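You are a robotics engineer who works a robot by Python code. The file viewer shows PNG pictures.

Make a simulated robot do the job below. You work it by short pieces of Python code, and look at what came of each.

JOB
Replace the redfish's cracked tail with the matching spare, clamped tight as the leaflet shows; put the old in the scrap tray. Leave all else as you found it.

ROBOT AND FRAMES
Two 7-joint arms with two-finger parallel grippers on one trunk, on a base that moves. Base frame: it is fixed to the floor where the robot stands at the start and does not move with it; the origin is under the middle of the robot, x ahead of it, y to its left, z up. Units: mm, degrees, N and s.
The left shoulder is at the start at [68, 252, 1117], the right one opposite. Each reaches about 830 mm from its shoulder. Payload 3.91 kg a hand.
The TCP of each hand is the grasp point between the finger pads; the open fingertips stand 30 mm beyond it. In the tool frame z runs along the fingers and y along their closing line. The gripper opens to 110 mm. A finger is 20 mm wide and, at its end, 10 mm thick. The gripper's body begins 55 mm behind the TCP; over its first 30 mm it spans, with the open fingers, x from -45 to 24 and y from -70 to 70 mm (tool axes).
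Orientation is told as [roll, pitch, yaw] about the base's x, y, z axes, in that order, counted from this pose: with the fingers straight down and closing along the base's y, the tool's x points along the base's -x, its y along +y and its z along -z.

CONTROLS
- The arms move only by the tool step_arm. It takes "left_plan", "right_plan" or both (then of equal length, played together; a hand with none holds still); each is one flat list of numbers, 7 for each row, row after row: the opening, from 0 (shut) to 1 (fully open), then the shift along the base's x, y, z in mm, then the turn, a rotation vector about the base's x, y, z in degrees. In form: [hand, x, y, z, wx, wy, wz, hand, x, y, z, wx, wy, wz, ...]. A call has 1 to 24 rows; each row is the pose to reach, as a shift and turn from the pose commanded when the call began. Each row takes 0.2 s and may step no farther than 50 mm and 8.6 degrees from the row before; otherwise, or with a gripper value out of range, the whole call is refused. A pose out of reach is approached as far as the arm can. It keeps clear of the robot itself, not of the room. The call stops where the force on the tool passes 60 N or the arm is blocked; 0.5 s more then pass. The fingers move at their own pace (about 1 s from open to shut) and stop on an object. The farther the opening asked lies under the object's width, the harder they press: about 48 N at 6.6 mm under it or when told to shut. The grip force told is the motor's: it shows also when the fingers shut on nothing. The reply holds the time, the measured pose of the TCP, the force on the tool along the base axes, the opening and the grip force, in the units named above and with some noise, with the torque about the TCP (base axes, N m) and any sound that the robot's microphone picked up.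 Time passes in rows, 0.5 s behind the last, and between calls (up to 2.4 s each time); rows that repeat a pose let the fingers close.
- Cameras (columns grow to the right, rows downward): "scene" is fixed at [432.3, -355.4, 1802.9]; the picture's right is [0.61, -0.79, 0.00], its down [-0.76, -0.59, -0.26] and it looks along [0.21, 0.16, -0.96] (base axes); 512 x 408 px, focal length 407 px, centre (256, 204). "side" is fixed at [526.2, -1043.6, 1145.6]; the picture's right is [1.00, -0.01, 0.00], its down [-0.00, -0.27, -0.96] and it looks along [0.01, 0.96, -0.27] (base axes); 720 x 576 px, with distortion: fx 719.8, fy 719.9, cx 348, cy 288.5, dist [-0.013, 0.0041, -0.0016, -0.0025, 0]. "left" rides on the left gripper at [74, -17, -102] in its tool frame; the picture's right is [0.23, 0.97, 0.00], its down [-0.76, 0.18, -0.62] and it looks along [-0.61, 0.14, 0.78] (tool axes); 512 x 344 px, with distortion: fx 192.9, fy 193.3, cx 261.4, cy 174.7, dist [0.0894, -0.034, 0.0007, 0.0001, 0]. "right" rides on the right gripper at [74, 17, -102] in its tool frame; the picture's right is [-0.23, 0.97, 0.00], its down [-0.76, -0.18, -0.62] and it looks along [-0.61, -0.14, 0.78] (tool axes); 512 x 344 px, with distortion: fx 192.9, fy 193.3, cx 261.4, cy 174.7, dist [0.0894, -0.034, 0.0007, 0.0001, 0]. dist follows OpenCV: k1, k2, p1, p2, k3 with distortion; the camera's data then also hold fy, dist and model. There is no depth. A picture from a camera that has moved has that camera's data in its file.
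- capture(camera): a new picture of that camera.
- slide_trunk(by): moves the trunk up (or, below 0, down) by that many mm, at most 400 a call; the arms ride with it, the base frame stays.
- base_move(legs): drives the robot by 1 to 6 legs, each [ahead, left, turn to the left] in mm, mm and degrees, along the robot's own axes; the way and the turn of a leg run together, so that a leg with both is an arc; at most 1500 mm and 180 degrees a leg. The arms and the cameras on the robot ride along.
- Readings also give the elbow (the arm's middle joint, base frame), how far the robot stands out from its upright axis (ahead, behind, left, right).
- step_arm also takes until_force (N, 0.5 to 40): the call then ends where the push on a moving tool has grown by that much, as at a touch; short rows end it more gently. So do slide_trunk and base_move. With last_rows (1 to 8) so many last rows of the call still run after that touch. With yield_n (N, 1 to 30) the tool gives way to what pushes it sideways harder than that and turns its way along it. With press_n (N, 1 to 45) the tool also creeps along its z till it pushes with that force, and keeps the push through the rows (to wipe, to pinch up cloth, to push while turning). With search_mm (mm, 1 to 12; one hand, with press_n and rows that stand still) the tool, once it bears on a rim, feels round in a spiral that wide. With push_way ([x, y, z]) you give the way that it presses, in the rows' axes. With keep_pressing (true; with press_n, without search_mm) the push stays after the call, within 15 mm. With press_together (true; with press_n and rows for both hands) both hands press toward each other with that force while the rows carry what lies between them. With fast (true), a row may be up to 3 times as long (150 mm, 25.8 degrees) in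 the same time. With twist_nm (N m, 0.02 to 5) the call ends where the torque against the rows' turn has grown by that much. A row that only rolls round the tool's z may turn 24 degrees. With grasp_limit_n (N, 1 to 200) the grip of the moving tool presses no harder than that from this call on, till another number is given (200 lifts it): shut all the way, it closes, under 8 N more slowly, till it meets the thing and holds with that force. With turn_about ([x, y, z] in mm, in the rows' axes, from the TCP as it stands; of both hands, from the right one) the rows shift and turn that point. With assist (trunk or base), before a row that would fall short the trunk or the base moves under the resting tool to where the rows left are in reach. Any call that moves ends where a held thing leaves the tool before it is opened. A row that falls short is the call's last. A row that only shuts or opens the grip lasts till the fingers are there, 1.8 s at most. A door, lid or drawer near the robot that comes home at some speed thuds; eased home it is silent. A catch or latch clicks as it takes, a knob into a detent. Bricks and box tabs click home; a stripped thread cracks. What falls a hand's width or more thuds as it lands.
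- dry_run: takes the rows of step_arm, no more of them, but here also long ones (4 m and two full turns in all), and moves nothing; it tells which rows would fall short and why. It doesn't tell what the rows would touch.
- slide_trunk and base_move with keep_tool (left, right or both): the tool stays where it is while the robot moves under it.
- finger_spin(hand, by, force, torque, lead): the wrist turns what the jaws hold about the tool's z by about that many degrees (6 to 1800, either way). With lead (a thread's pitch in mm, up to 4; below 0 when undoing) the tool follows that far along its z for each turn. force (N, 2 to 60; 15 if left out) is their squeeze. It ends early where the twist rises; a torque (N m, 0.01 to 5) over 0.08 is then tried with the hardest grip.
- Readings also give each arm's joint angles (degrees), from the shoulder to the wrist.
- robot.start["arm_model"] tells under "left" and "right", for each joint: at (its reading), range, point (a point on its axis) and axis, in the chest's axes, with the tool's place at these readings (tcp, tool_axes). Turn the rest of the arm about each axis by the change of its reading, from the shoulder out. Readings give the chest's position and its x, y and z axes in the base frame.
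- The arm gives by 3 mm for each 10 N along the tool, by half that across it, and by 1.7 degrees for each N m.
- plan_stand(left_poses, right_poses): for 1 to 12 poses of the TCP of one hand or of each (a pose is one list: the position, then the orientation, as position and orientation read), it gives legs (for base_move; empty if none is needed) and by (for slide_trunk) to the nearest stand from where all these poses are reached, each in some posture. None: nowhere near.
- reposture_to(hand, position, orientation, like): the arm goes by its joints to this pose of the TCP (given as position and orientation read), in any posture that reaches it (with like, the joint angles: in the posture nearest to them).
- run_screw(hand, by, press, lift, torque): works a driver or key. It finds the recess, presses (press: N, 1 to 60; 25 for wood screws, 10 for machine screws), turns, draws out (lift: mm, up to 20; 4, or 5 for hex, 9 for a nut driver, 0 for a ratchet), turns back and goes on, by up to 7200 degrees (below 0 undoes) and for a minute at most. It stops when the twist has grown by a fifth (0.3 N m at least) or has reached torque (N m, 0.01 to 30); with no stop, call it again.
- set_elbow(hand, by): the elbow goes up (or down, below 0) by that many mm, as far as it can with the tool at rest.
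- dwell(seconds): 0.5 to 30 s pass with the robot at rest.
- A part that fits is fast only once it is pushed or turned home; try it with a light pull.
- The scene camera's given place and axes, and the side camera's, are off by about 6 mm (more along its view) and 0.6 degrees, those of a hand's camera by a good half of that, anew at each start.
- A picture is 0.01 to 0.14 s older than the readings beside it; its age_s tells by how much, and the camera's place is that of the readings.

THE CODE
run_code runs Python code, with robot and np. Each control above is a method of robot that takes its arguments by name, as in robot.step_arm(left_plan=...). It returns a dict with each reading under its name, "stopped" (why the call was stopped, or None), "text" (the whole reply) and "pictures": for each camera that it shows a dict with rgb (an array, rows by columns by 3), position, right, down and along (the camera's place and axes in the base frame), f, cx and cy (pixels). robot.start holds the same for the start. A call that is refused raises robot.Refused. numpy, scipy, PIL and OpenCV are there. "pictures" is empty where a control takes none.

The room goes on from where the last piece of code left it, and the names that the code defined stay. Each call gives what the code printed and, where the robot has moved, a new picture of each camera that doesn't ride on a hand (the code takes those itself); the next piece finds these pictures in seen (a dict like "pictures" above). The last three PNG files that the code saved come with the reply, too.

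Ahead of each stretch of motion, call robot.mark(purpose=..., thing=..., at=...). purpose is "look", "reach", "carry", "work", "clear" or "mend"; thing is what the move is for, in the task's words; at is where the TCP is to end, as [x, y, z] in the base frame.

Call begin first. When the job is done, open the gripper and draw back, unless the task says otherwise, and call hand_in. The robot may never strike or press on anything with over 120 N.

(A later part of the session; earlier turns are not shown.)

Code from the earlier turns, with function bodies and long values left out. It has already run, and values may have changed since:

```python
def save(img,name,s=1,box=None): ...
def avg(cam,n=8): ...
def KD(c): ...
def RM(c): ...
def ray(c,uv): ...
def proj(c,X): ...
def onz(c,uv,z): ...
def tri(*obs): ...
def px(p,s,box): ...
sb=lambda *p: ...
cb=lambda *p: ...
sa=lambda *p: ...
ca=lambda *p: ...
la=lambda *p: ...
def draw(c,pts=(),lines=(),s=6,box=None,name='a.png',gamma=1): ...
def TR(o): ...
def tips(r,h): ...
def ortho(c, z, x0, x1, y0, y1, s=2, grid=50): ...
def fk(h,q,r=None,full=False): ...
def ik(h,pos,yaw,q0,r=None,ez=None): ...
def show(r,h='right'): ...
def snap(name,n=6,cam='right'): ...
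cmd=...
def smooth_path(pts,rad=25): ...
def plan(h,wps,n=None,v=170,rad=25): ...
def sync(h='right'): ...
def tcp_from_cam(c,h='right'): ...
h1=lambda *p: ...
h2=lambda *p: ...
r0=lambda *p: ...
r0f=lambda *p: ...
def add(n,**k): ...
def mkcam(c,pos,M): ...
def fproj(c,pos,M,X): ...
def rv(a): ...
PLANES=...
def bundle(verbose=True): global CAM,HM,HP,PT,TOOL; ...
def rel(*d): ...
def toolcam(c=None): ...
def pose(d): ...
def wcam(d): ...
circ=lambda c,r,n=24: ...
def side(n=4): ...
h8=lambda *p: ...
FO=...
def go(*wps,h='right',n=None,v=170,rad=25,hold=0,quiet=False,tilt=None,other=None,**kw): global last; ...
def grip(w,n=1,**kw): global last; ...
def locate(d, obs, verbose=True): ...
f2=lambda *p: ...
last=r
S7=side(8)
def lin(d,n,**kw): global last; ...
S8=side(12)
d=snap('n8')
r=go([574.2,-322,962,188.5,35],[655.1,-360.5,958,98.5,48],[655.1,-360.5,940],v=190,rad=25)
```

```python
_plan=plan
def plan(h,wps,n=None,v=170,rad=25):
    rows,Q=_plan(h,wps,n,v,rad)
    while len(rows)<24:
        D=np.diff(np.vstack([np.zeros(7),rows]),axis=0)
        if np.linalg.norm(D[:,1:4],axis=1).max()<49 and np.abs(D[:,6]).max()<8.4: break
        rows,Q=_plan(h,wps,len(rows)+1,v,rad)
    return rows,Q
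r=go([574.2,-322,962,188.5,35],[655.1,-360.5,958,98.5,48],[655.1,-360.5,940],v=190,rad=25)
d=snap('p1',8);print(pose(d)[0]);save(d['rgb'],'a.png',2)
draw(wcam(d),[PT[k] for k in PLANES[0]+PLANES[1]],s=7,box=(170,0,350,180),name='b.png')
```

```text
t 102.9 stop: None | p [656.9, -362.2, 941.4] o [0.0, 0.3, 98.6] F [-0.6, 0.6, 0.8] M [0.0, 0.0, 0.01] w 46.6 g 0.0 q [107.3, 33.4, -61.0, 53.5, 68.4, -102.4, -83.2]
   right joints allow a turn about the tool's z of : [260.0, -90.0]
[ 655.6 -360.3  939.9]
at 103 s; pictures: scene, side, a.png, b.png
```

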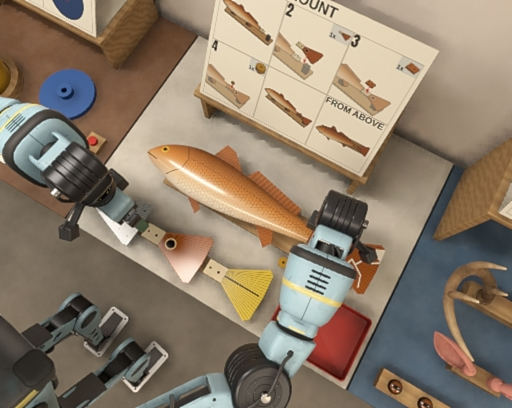

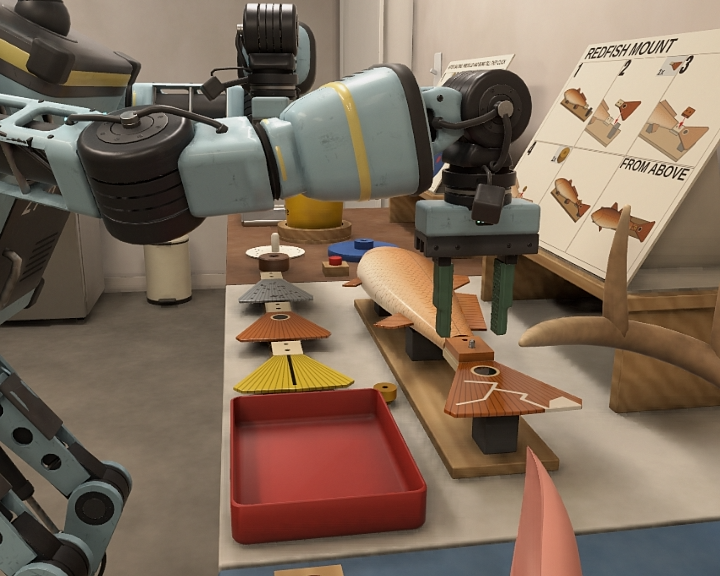

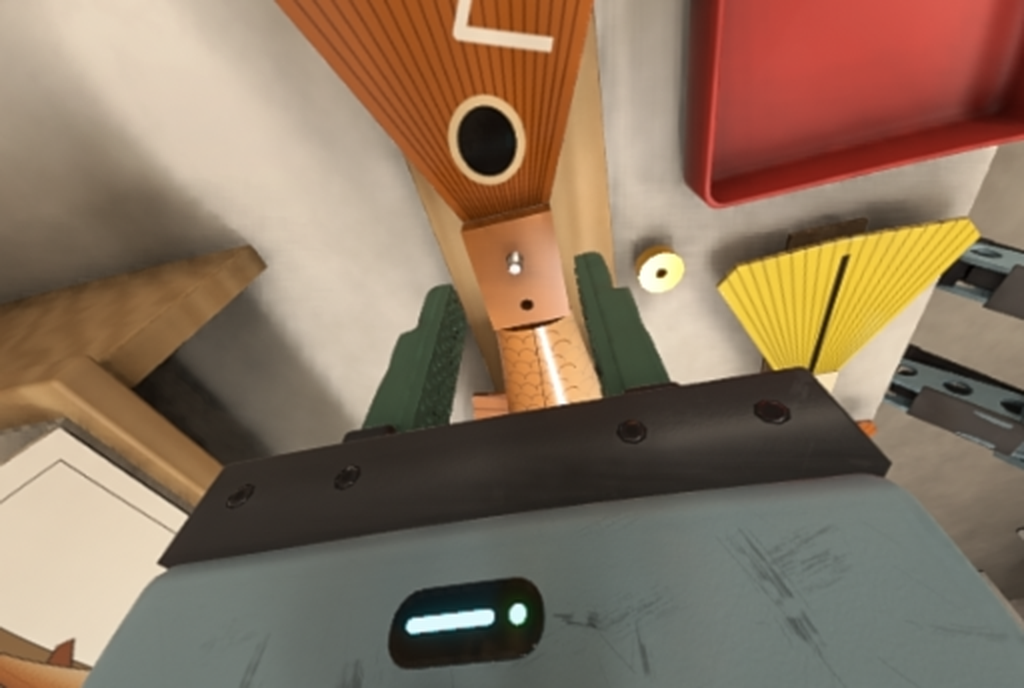

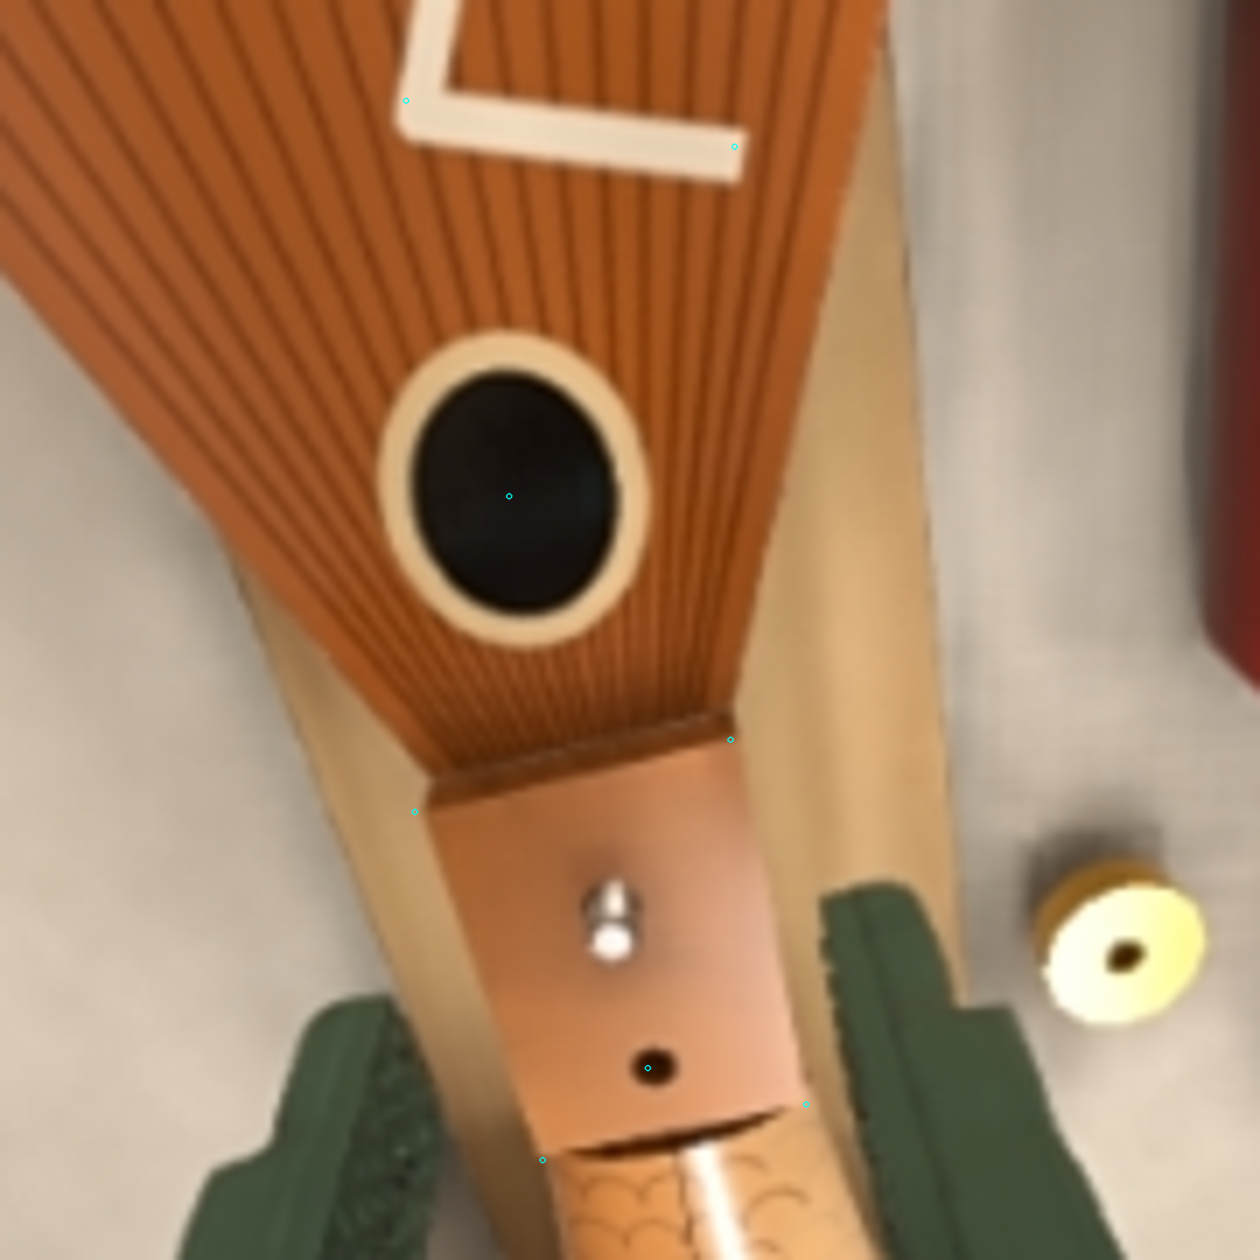

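```python
h7=lambda *p:px(p,7,(170,0))
add('eye',p1=h7(516,497));add('cA',p1=h7(743,158));add('cB',p1=h7(420,116));add('pin',p1=h7(654,1067));add('pNL',p1=h7(736,735));add('pNR',p1=h7(425,810));add('pFL',p1=h7(807,1102));add('pFR',p1=h7(543,1157))
s10=lambda *p:px(p,10,(430,290))
add('pin',S=s10(347,498));add('pFR',S=s10(483,461));add('stud',S=s10(421,502),p1=h7(611,942))
FO+=[('p1','H',(10,23.3,30),h7(818,897)),('p1','H',(10,-23.3,30),h7(390,992))]
bundle()
SP=side(10)
YAW=8.5;ex=np.array([np.cos(np.radians(YAW)),np.sin(np.radians(YAW)),0]);ey=np.array([-ex[1],ex[0],0]);ez=np.array([0,0,1.])
lines=[[PT['pFL']-ez*k,PT['pNL']-ez*k] for k in (0,8,13,21)]
pt,Mt=TOOL['p1']
draw(SP,[pt+Mt@np.array([10,y,30]) for y in(-33.3,-23.3,23.3,33.3)],lines,s=12,box=(425,310,515,390),name='a.png')
save(S8['rgb'],'b.png',20,(435,328,480,378))
draw(CAM['h3'],[],lines,s=12,box=(220,90,320,140),name='c.png')
```

```text
hand cam [ 0.87  1.81 -1.24 -0.03  0.3   0.36] rms 0.6976170492235185
S [1.35 0.11 1.13 0.04 0.04 0.29] 
C [ 4.96 -1.11 -4.94  0.5  -0.06  0.77] 
L [-1.76  0.65 -3.76  0.04  0.25 -0.01] 
h0 [ 0.28  0.03 -0.27  0.01 -0.02 -0.03] [ 306.11 -419.54 1111.33]
h1 [-0.03  0.71 -0.46  0.05  0.03 -0.04] [ 639.89 -377.67 1028.83]
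h2 [ 0.14  0.31  0.29 -0.01 -0.03  0.  ] [ 654.33 -376.3   961.98]
h3 [-0.86 -1.37 -0.6  -0.01  0.    0.  ] [ 657.26 -368.78  931.56]
h4 [-0.27 -0.5   0.21 -0.01 -0.    0.02] [ 656.59 -368.22  934.9 ]
h5 [ 0.14  0.77  0.17  0.   -0.   -0.01] [ 655.98 -368.71  940.54]
p1 [ 0.39 -0.3   1.04 -0.02 -0.01  0.04] [ 655.94 -360.62  940.96]
bF [545.95  39.09 827.96]
bN [ 623.6  -482.82  827.95]
cA [ 638.56 -433.21  888.78]
cB [ 666.45 -438.28  888.73]
cE [ 623.41 -484.49  888.78]
cJ [ 661.72 -451.04  888.67]
cL [ 649.99 -473.26  888.76]
chip [ 718.91 -468.27  888.73]
eye [ 662.28 -409.03  888.7 ]
nut [ 656.42 -368.27  916.06]
pFL [ 633.74 -339.52  897.64]
pFR [ 668.83 -333.99  897.71]
pNL [ 641.39 -386.48  897.69]
pNR [ 676.11 -381.55  897.68]
pin [ 653.25 -346.69  897.78]
s1 [431.2  -22.89 839.59]
s2 [434.28 -44.47 839.59]
seL [411.75 -15.24 839.61]
seR [447.9   -9.59 839.58]
seye [440.1  -85.14 839.59]
snL [418.57 -63.5  839.63]
snR [454.39 -58.25 839.59]
stud [ 656.5  -367.89  905.23]
y1 [ 456.46 -195.4   839.58]
y2 [ 459.95 -217.16  839.6 ]
z1 [ 688.27 -463.52  888.67]
z2 [ 682.3  -473.34  888.77]
res ('cJ', 'C', array([355.19, 264.81])) [-1.28 -1.9 ]
res ('h2', 'H', (-10, -24.1, 30)) [1.53 3.7 ]
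res ('h2', 'S', (10, 24.1, 30)) [ 2.12 -0.74]
at 103 s; pictures: a.png, b.png, c.png
```

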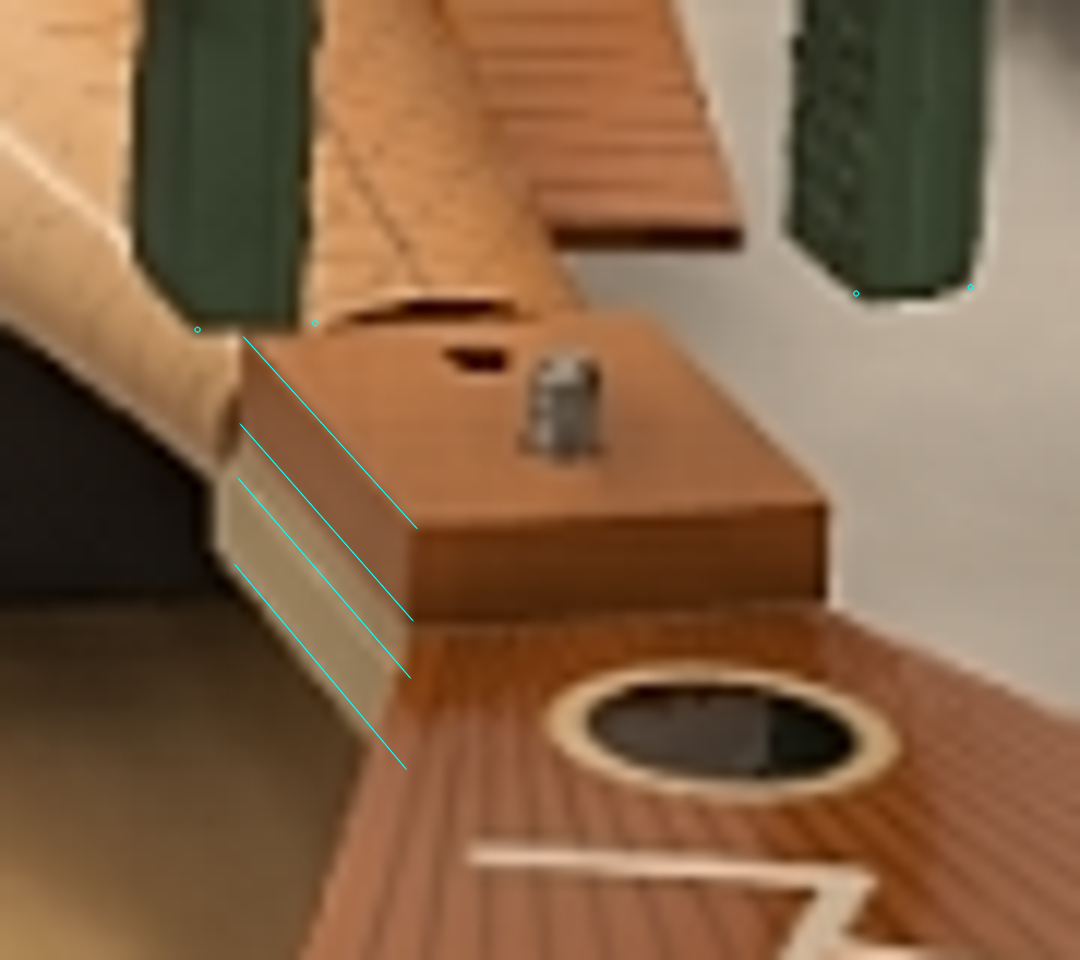

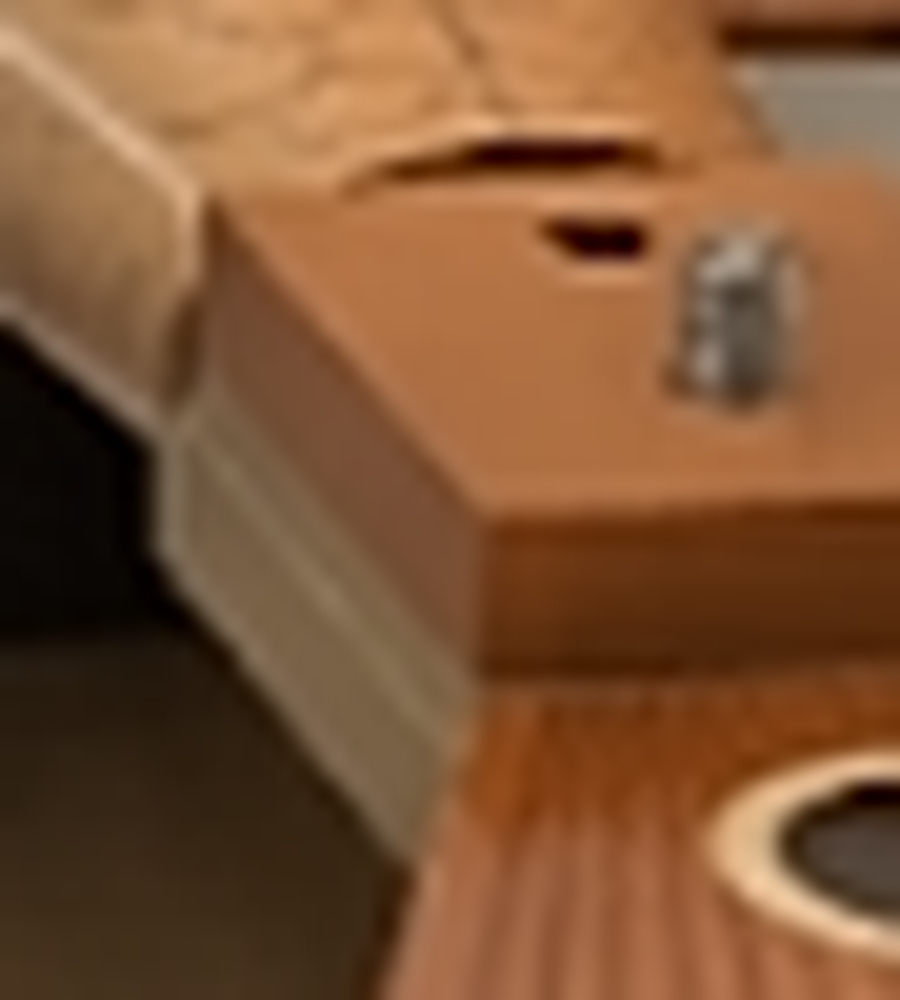

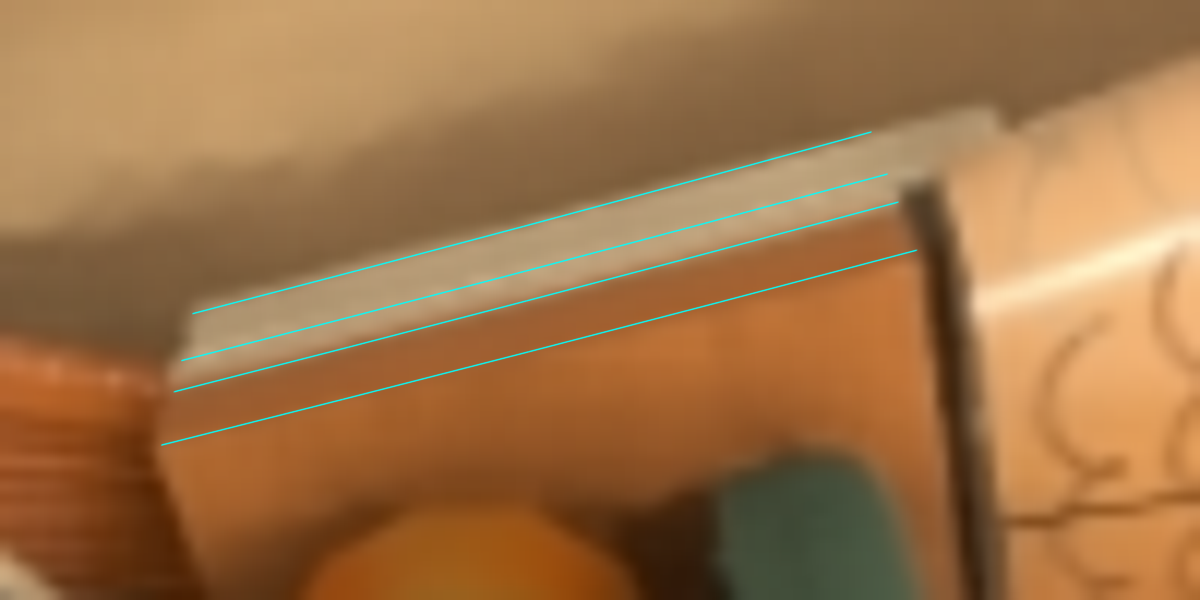

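```python
cmd['right']['p']=TOOL['p1'][0].copy()
r=go([655.1,-360.4,921.0],n=4)
d=snap('p2',8)
r=grip(0)
d=snap('p3',8);print(pose(d)[0]);SP3=side(8)
save(d['rgb'],'a.png',7,(170,20,350,200));save(SP3['rgb'],'b.png',12,(425,310,515,390))
```

```text
t 103.9 stop: None | p [654.0, -361.1, 922.2] o [0.1, 0.3, 98.6] F [0.0, -1.0, 0.5] M [0.0, -0.01, 0.0] w 46.6 g 0.1 q [105.2, 33.6, -60.9, 54.0, 67.9, -100.6, -83.0]
   right joints allow a turn about the tool's z of : [270.0, -90.0]
t 104.7 stop: None | p [654.1, -360.9, 922.5] o [0.0, 0.3, 98.6] F [1.0, 0.0, -0.2] M [-0.01, 0.02, -0.02] w 35.3 g 47.9 q [105.3, 33.6, -60.9, 54.0, 67.9, -100.6, -83.0]
   left_mean force : [-0.04, -0.06, 0.24]
   right_mean force : [-0.05, 0.05, 0.53]
   right joints allow a turn about the tool's z of : [270.0, -90.0]
[ 654.8 -359.2  920.3]
at 105 s; pictures: scene, side, a.png, b.png
```

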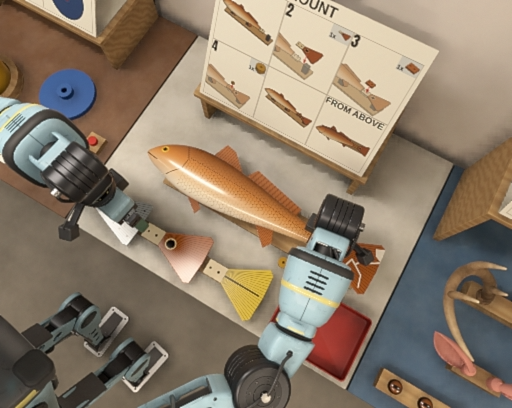

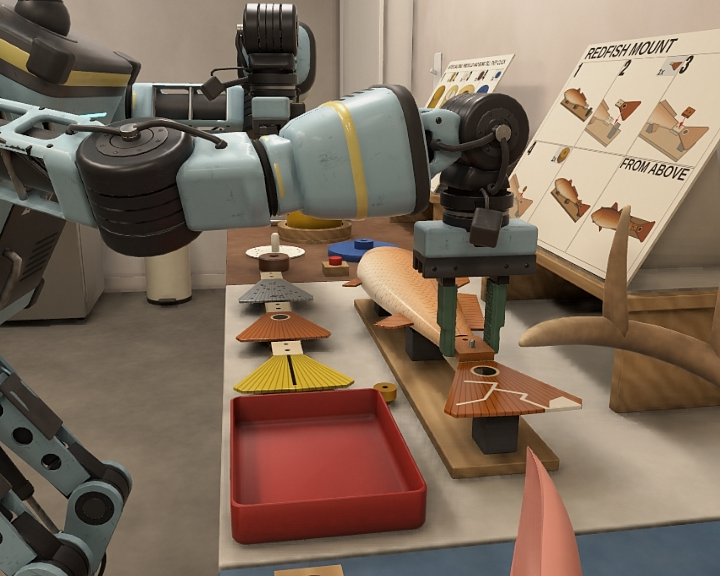

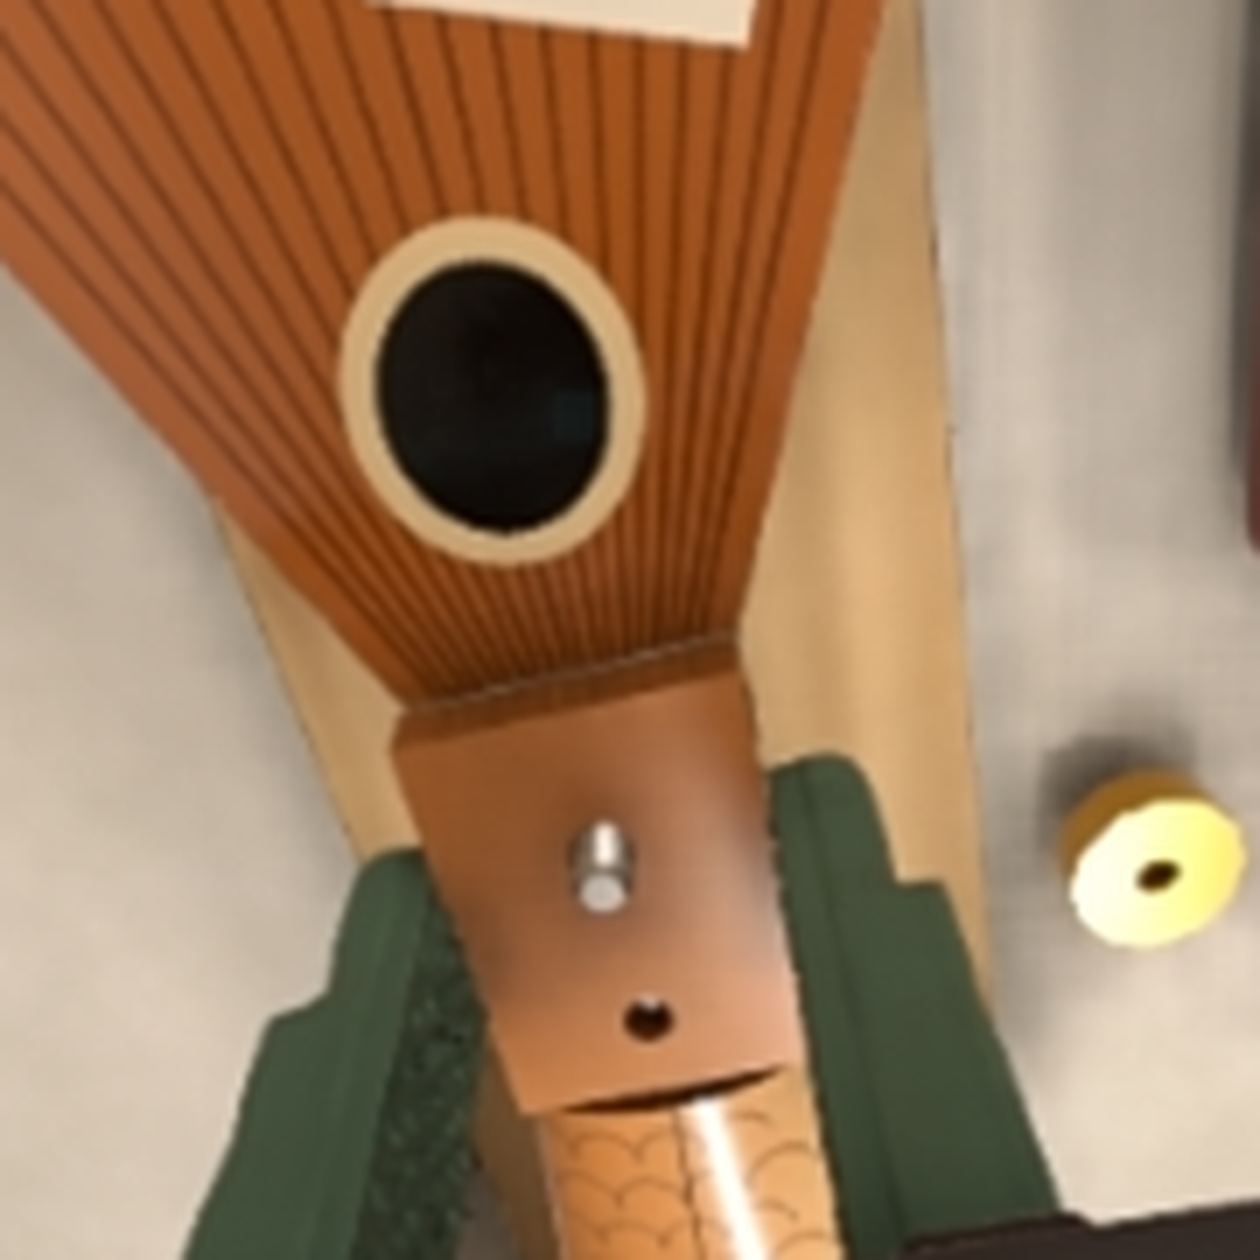

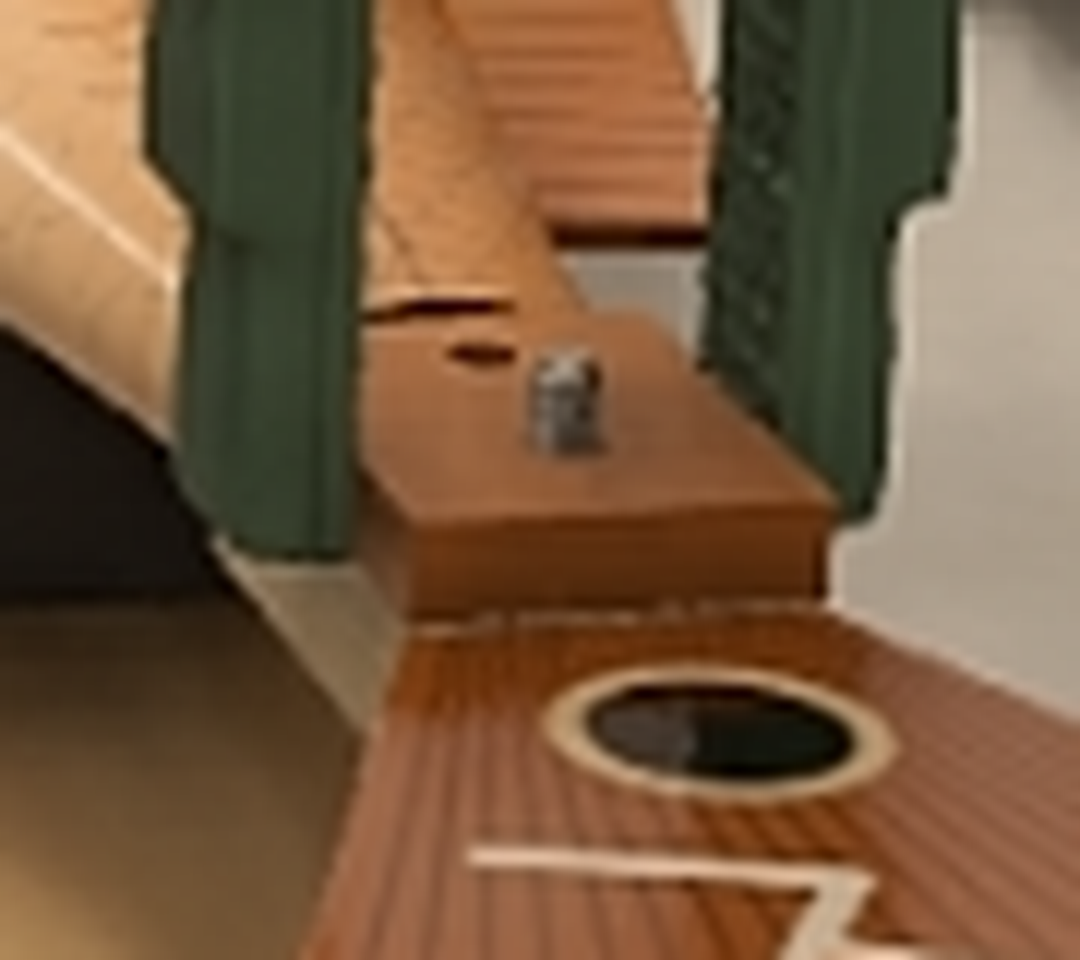

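```python
PLATECMD=cmd['right']['p'].copy()
robot.mark(purpose='carry',thing='clamp plate, to a clear spot on the table',at=[521,-207,848])
r=lin((0,0,22),5,until_force=8)
d=snap('p4',8); SP4=side(8); save(SP4['rgb'],'c.png',12,(425,295,515,385))
if not r['stopped'] and r['right_gripper_width']>33:
    r=go([655.1,-360.4,962],[521,-207,958],[521,-207,856],v=150,rad=25)
    d=snap('p5');print(pose(d)[0]);save(d['rgb'],'a.png',2)
    S9=side(10);save(S9['rgb'],'b.png',12,(425,310,515,390))
```

```text
t 106.1 stop: None | p [654.2, -360.5, 943.7] o [0.0, 0.3, 98.6] F [-0.2, 0.1, -0.8] M [0.0, 0.0, -0.01] w 35.3 g 47.8 q [108.0, 34.1, -62.5, 54.4, 69.9, -102.1, -82.4]
   right joints allow a turn about the tool's z of : [260.0, -90.0]
t 109.1 stop: None | p [520.1, -207.2, 855.9] o [0.1, -0.2, 98.4] F [0.7, -0.7, -0.5] M [0.03, -0.01, -0.03] w 35.3 g 48.3 q [99.0, 40.7, -75.6, 99.1, 76.0, -93.6, -42.4]
   right joints allow a turn about the tool's z of : [220.0, -130.0]
[ 521.2 -206.8  855.6]
at 109 s; pictures: scene, side, c.png, a.png, b.png
```

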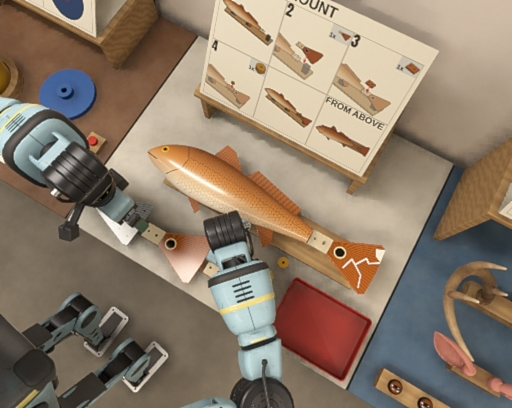

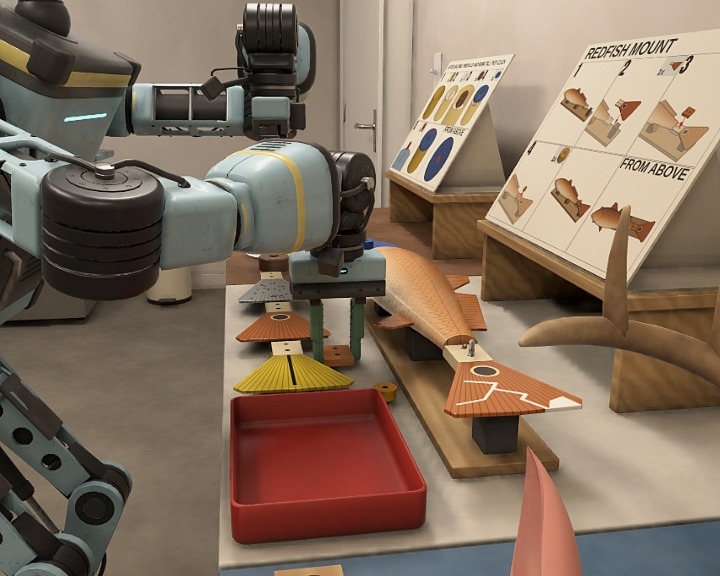

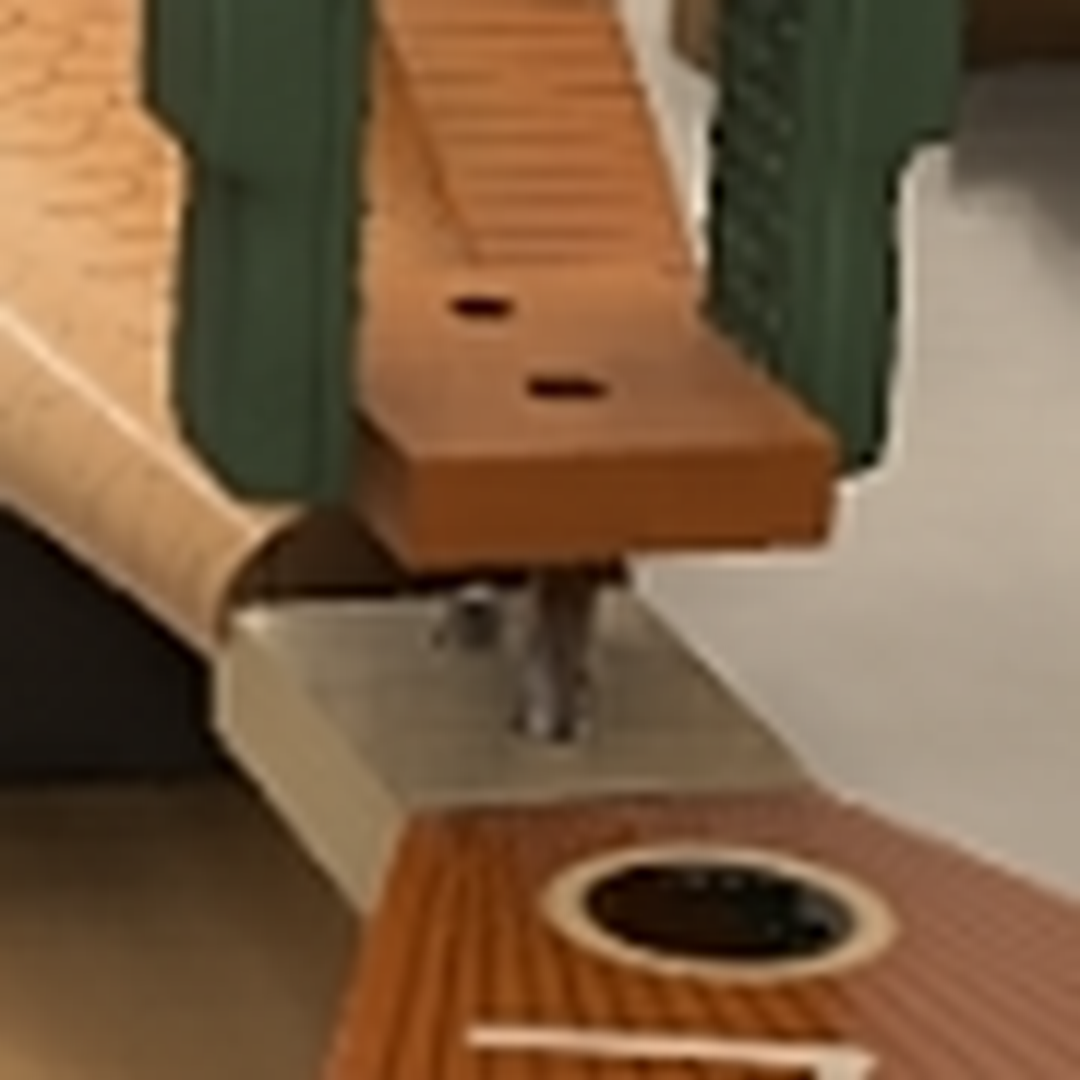

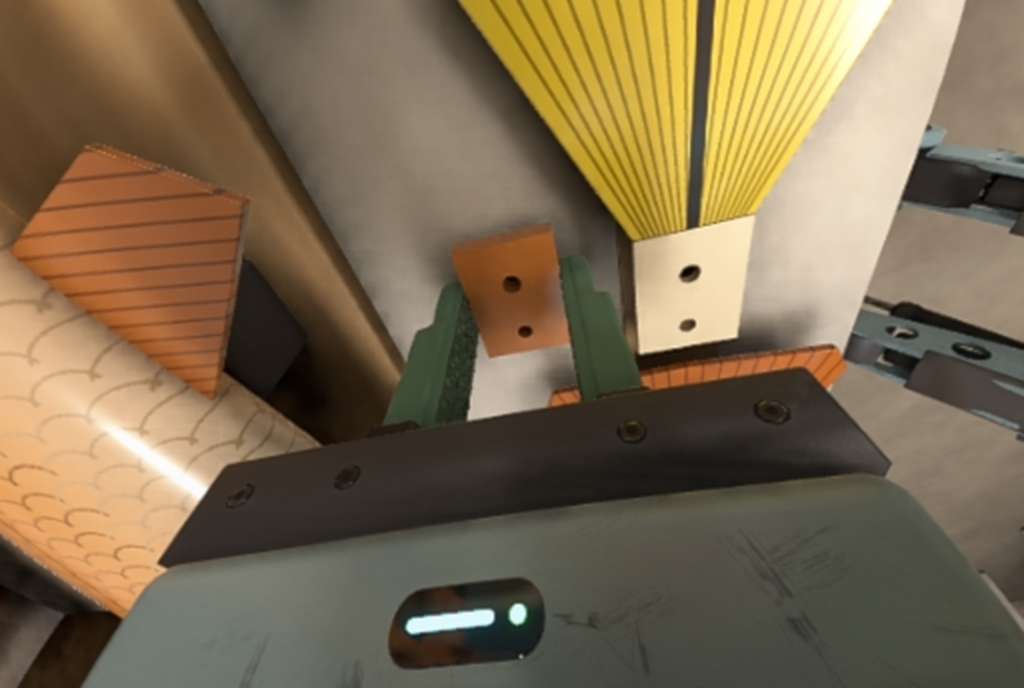

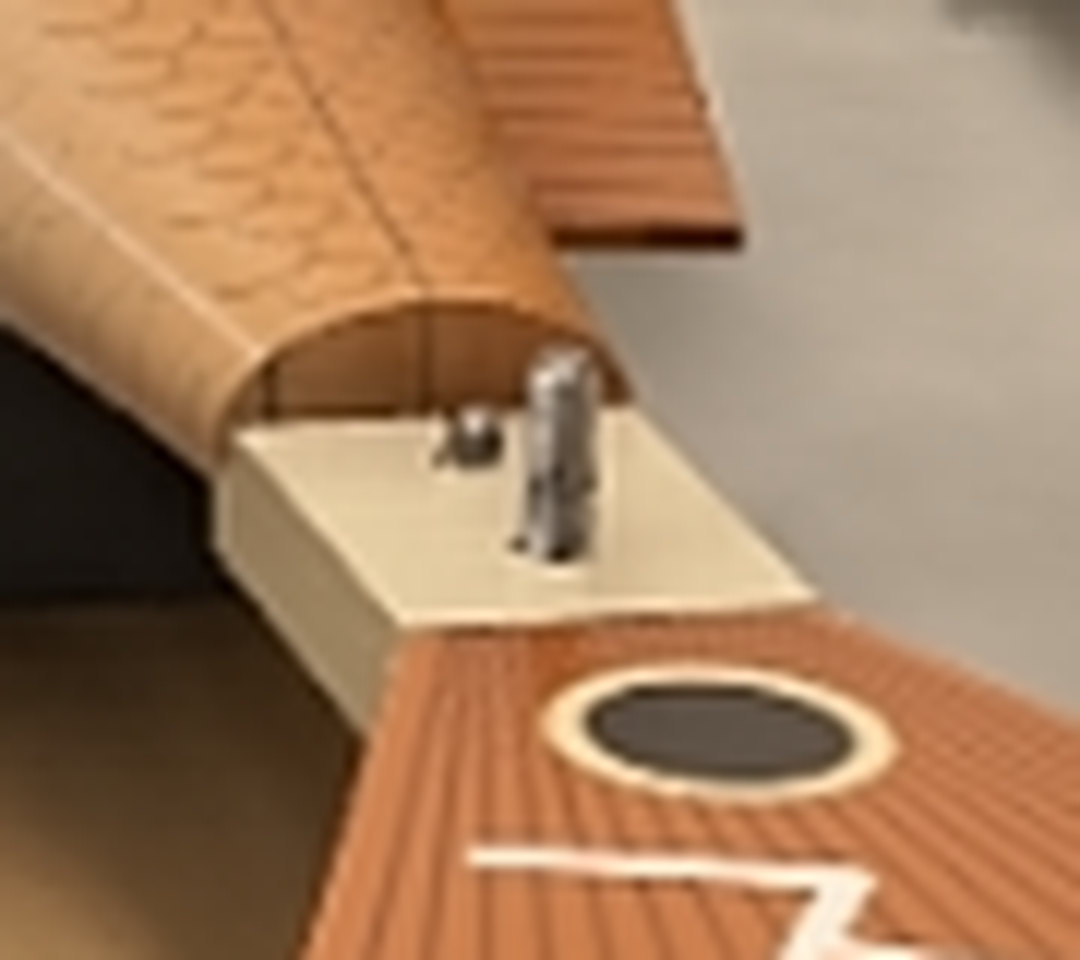

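```python
r=lin((0,0,-12),6,until_force=3)
d=snap('p6',8);print(pose(d)[0])
assert r['stopped']
robot.mark(purpose='clear',thing='clamp plate',at=[521,-207,950])
r=grip(45)
d=snap('p7',8);print(pose(d)[0])
draw(d,s=7,box=(210,80,390,200),name='a.png',gamma=.7)
```

```text
t 110.7 stop: stopped in row 5 (right hand): the force on the tool changed by as much as was asked; the commanded pose now lies on the row's line, as far along as the tool got | p [520.9, -207.3, 850.0] o [0.1, -0.2, 98.4] F [-0.3, 0.0, 1.0] M [-0.02, -0.01, -0.01] w 35.3 g 48.2 q [98.3, 40.5, -75.8, 98.8, 75.4, -93.0, -42.6]
   right joints allow a turn about the tool's z of : [220.0, -130.0]
   stopped in row 5 (right hand) : the force on the tool changed by as much as was asked; the commanded pose now lies on the row's line, as far along as the tool got
[ 521.2 -207.1  849.2]
t 111.4 stop: None | p [520.8, -207.3, 850.0] o [0.1, -0.2, 98.4] F [0.1, 0.5, 0.6] M [0.03, 0.03, -0.03] w 45.0 g 0.2 q [98.3, 40.5, -75.8, 98.8, 75.4, -93.0, -42.6]
   left_mean force : [0.29, -0.28, -0.27]
   right_mean force : [-0.12, 0.19, -0.04]
   right joints allow a turn about the tool's z of : [220.0, -130.0]
[ 521.2 -207.1  849.2]
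at 111 s; pictures: scene, side, a.png
```

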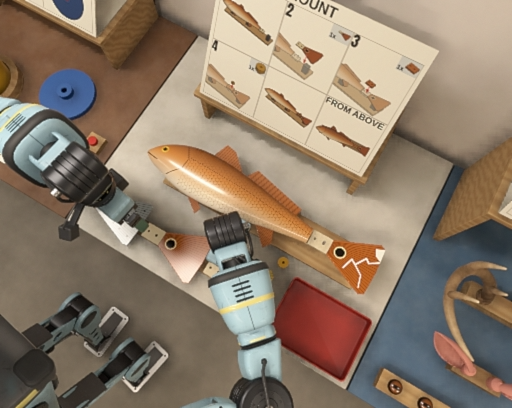

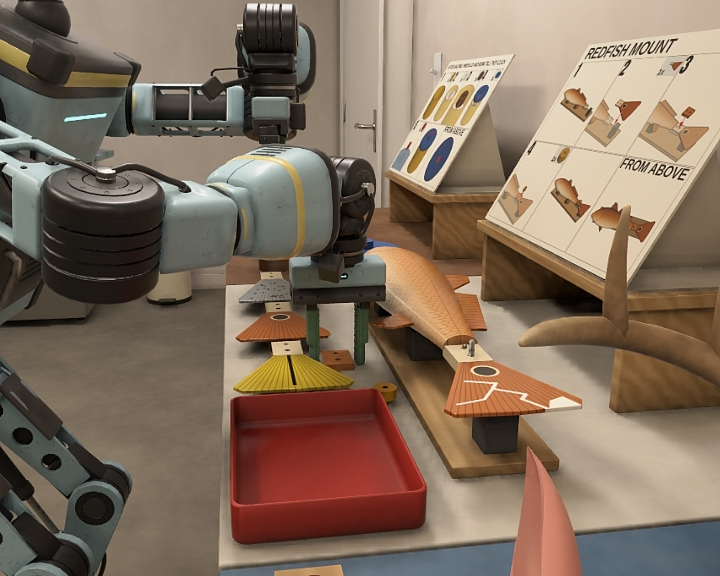

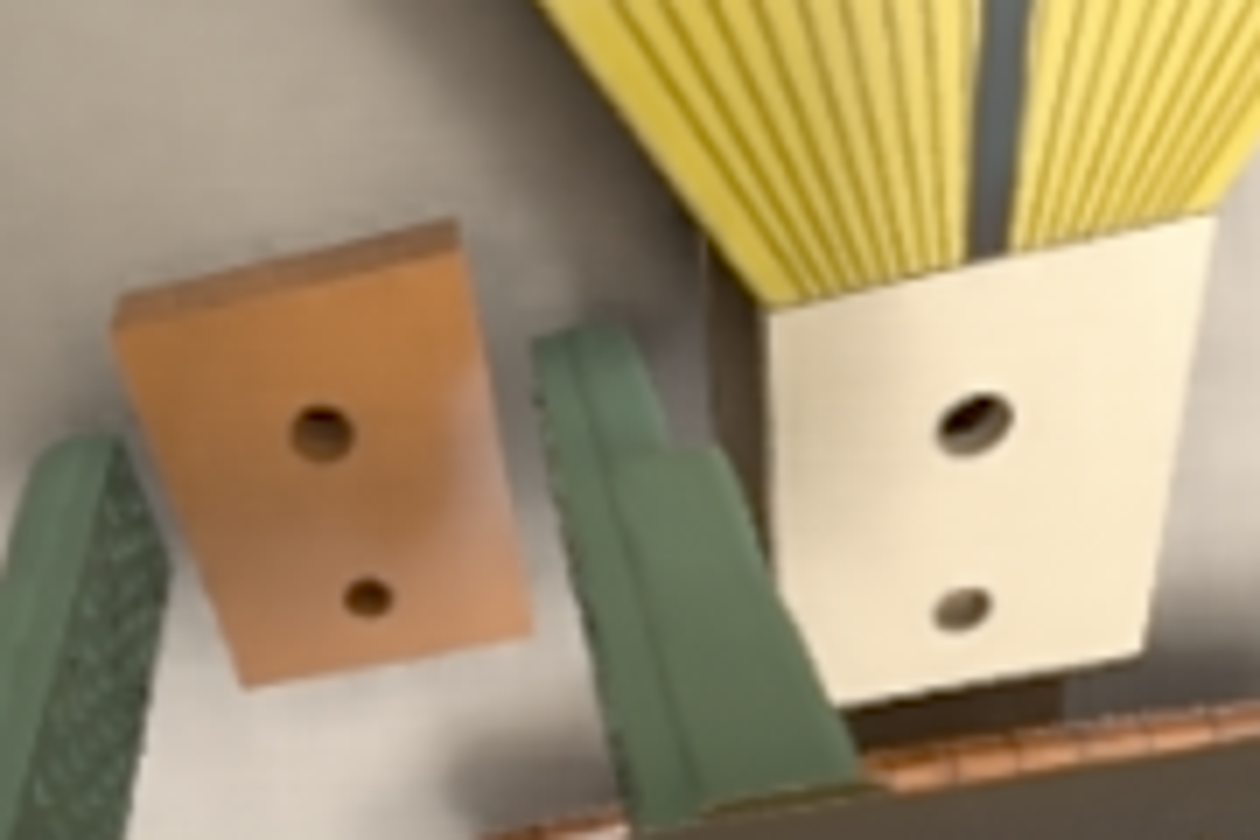

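```python
cmd['right']['p']=np.array([521,-207,849.6]); PLATESPOT=cmd['right']['p'].copy()
robot.mark(purpose='reach',thing='cracked tail, by its tang',at=[657,-371,916.5])
r=go([521,-207,958],[656.9,-371.1,960],[656.9,-371.1,925],v=170,rad=25)
d=snap('t1',10);print(pose(d)[0]);save(d['rgb'],'a.png',7,(170,20,350,200))
ST1=side(10);save(ST1['rgb'],'b.png',12,(425,310,515,390))
draw(S9,[],[],s=14,box=(505,385,590,425),name='c.png')
```

```text
t 114.1 stop: None | p [656.6, -371.3, 928.2] o [0.2, -0.3, 98.5] F [0.6, -0.2, 0.0] M [0.02, -0.03, 0.04] w 45.0 g 0.1 q [110.6, 35.7, -71.6, 52.6, 76.8, -97.1, -83.5]
   right joints allow a turn about the tool's z of : [260.0, -90.0]
[ 655.2 -370.4  926.3]
at 114 s; pictures: scene, side, a.png, b.png, c.png
```

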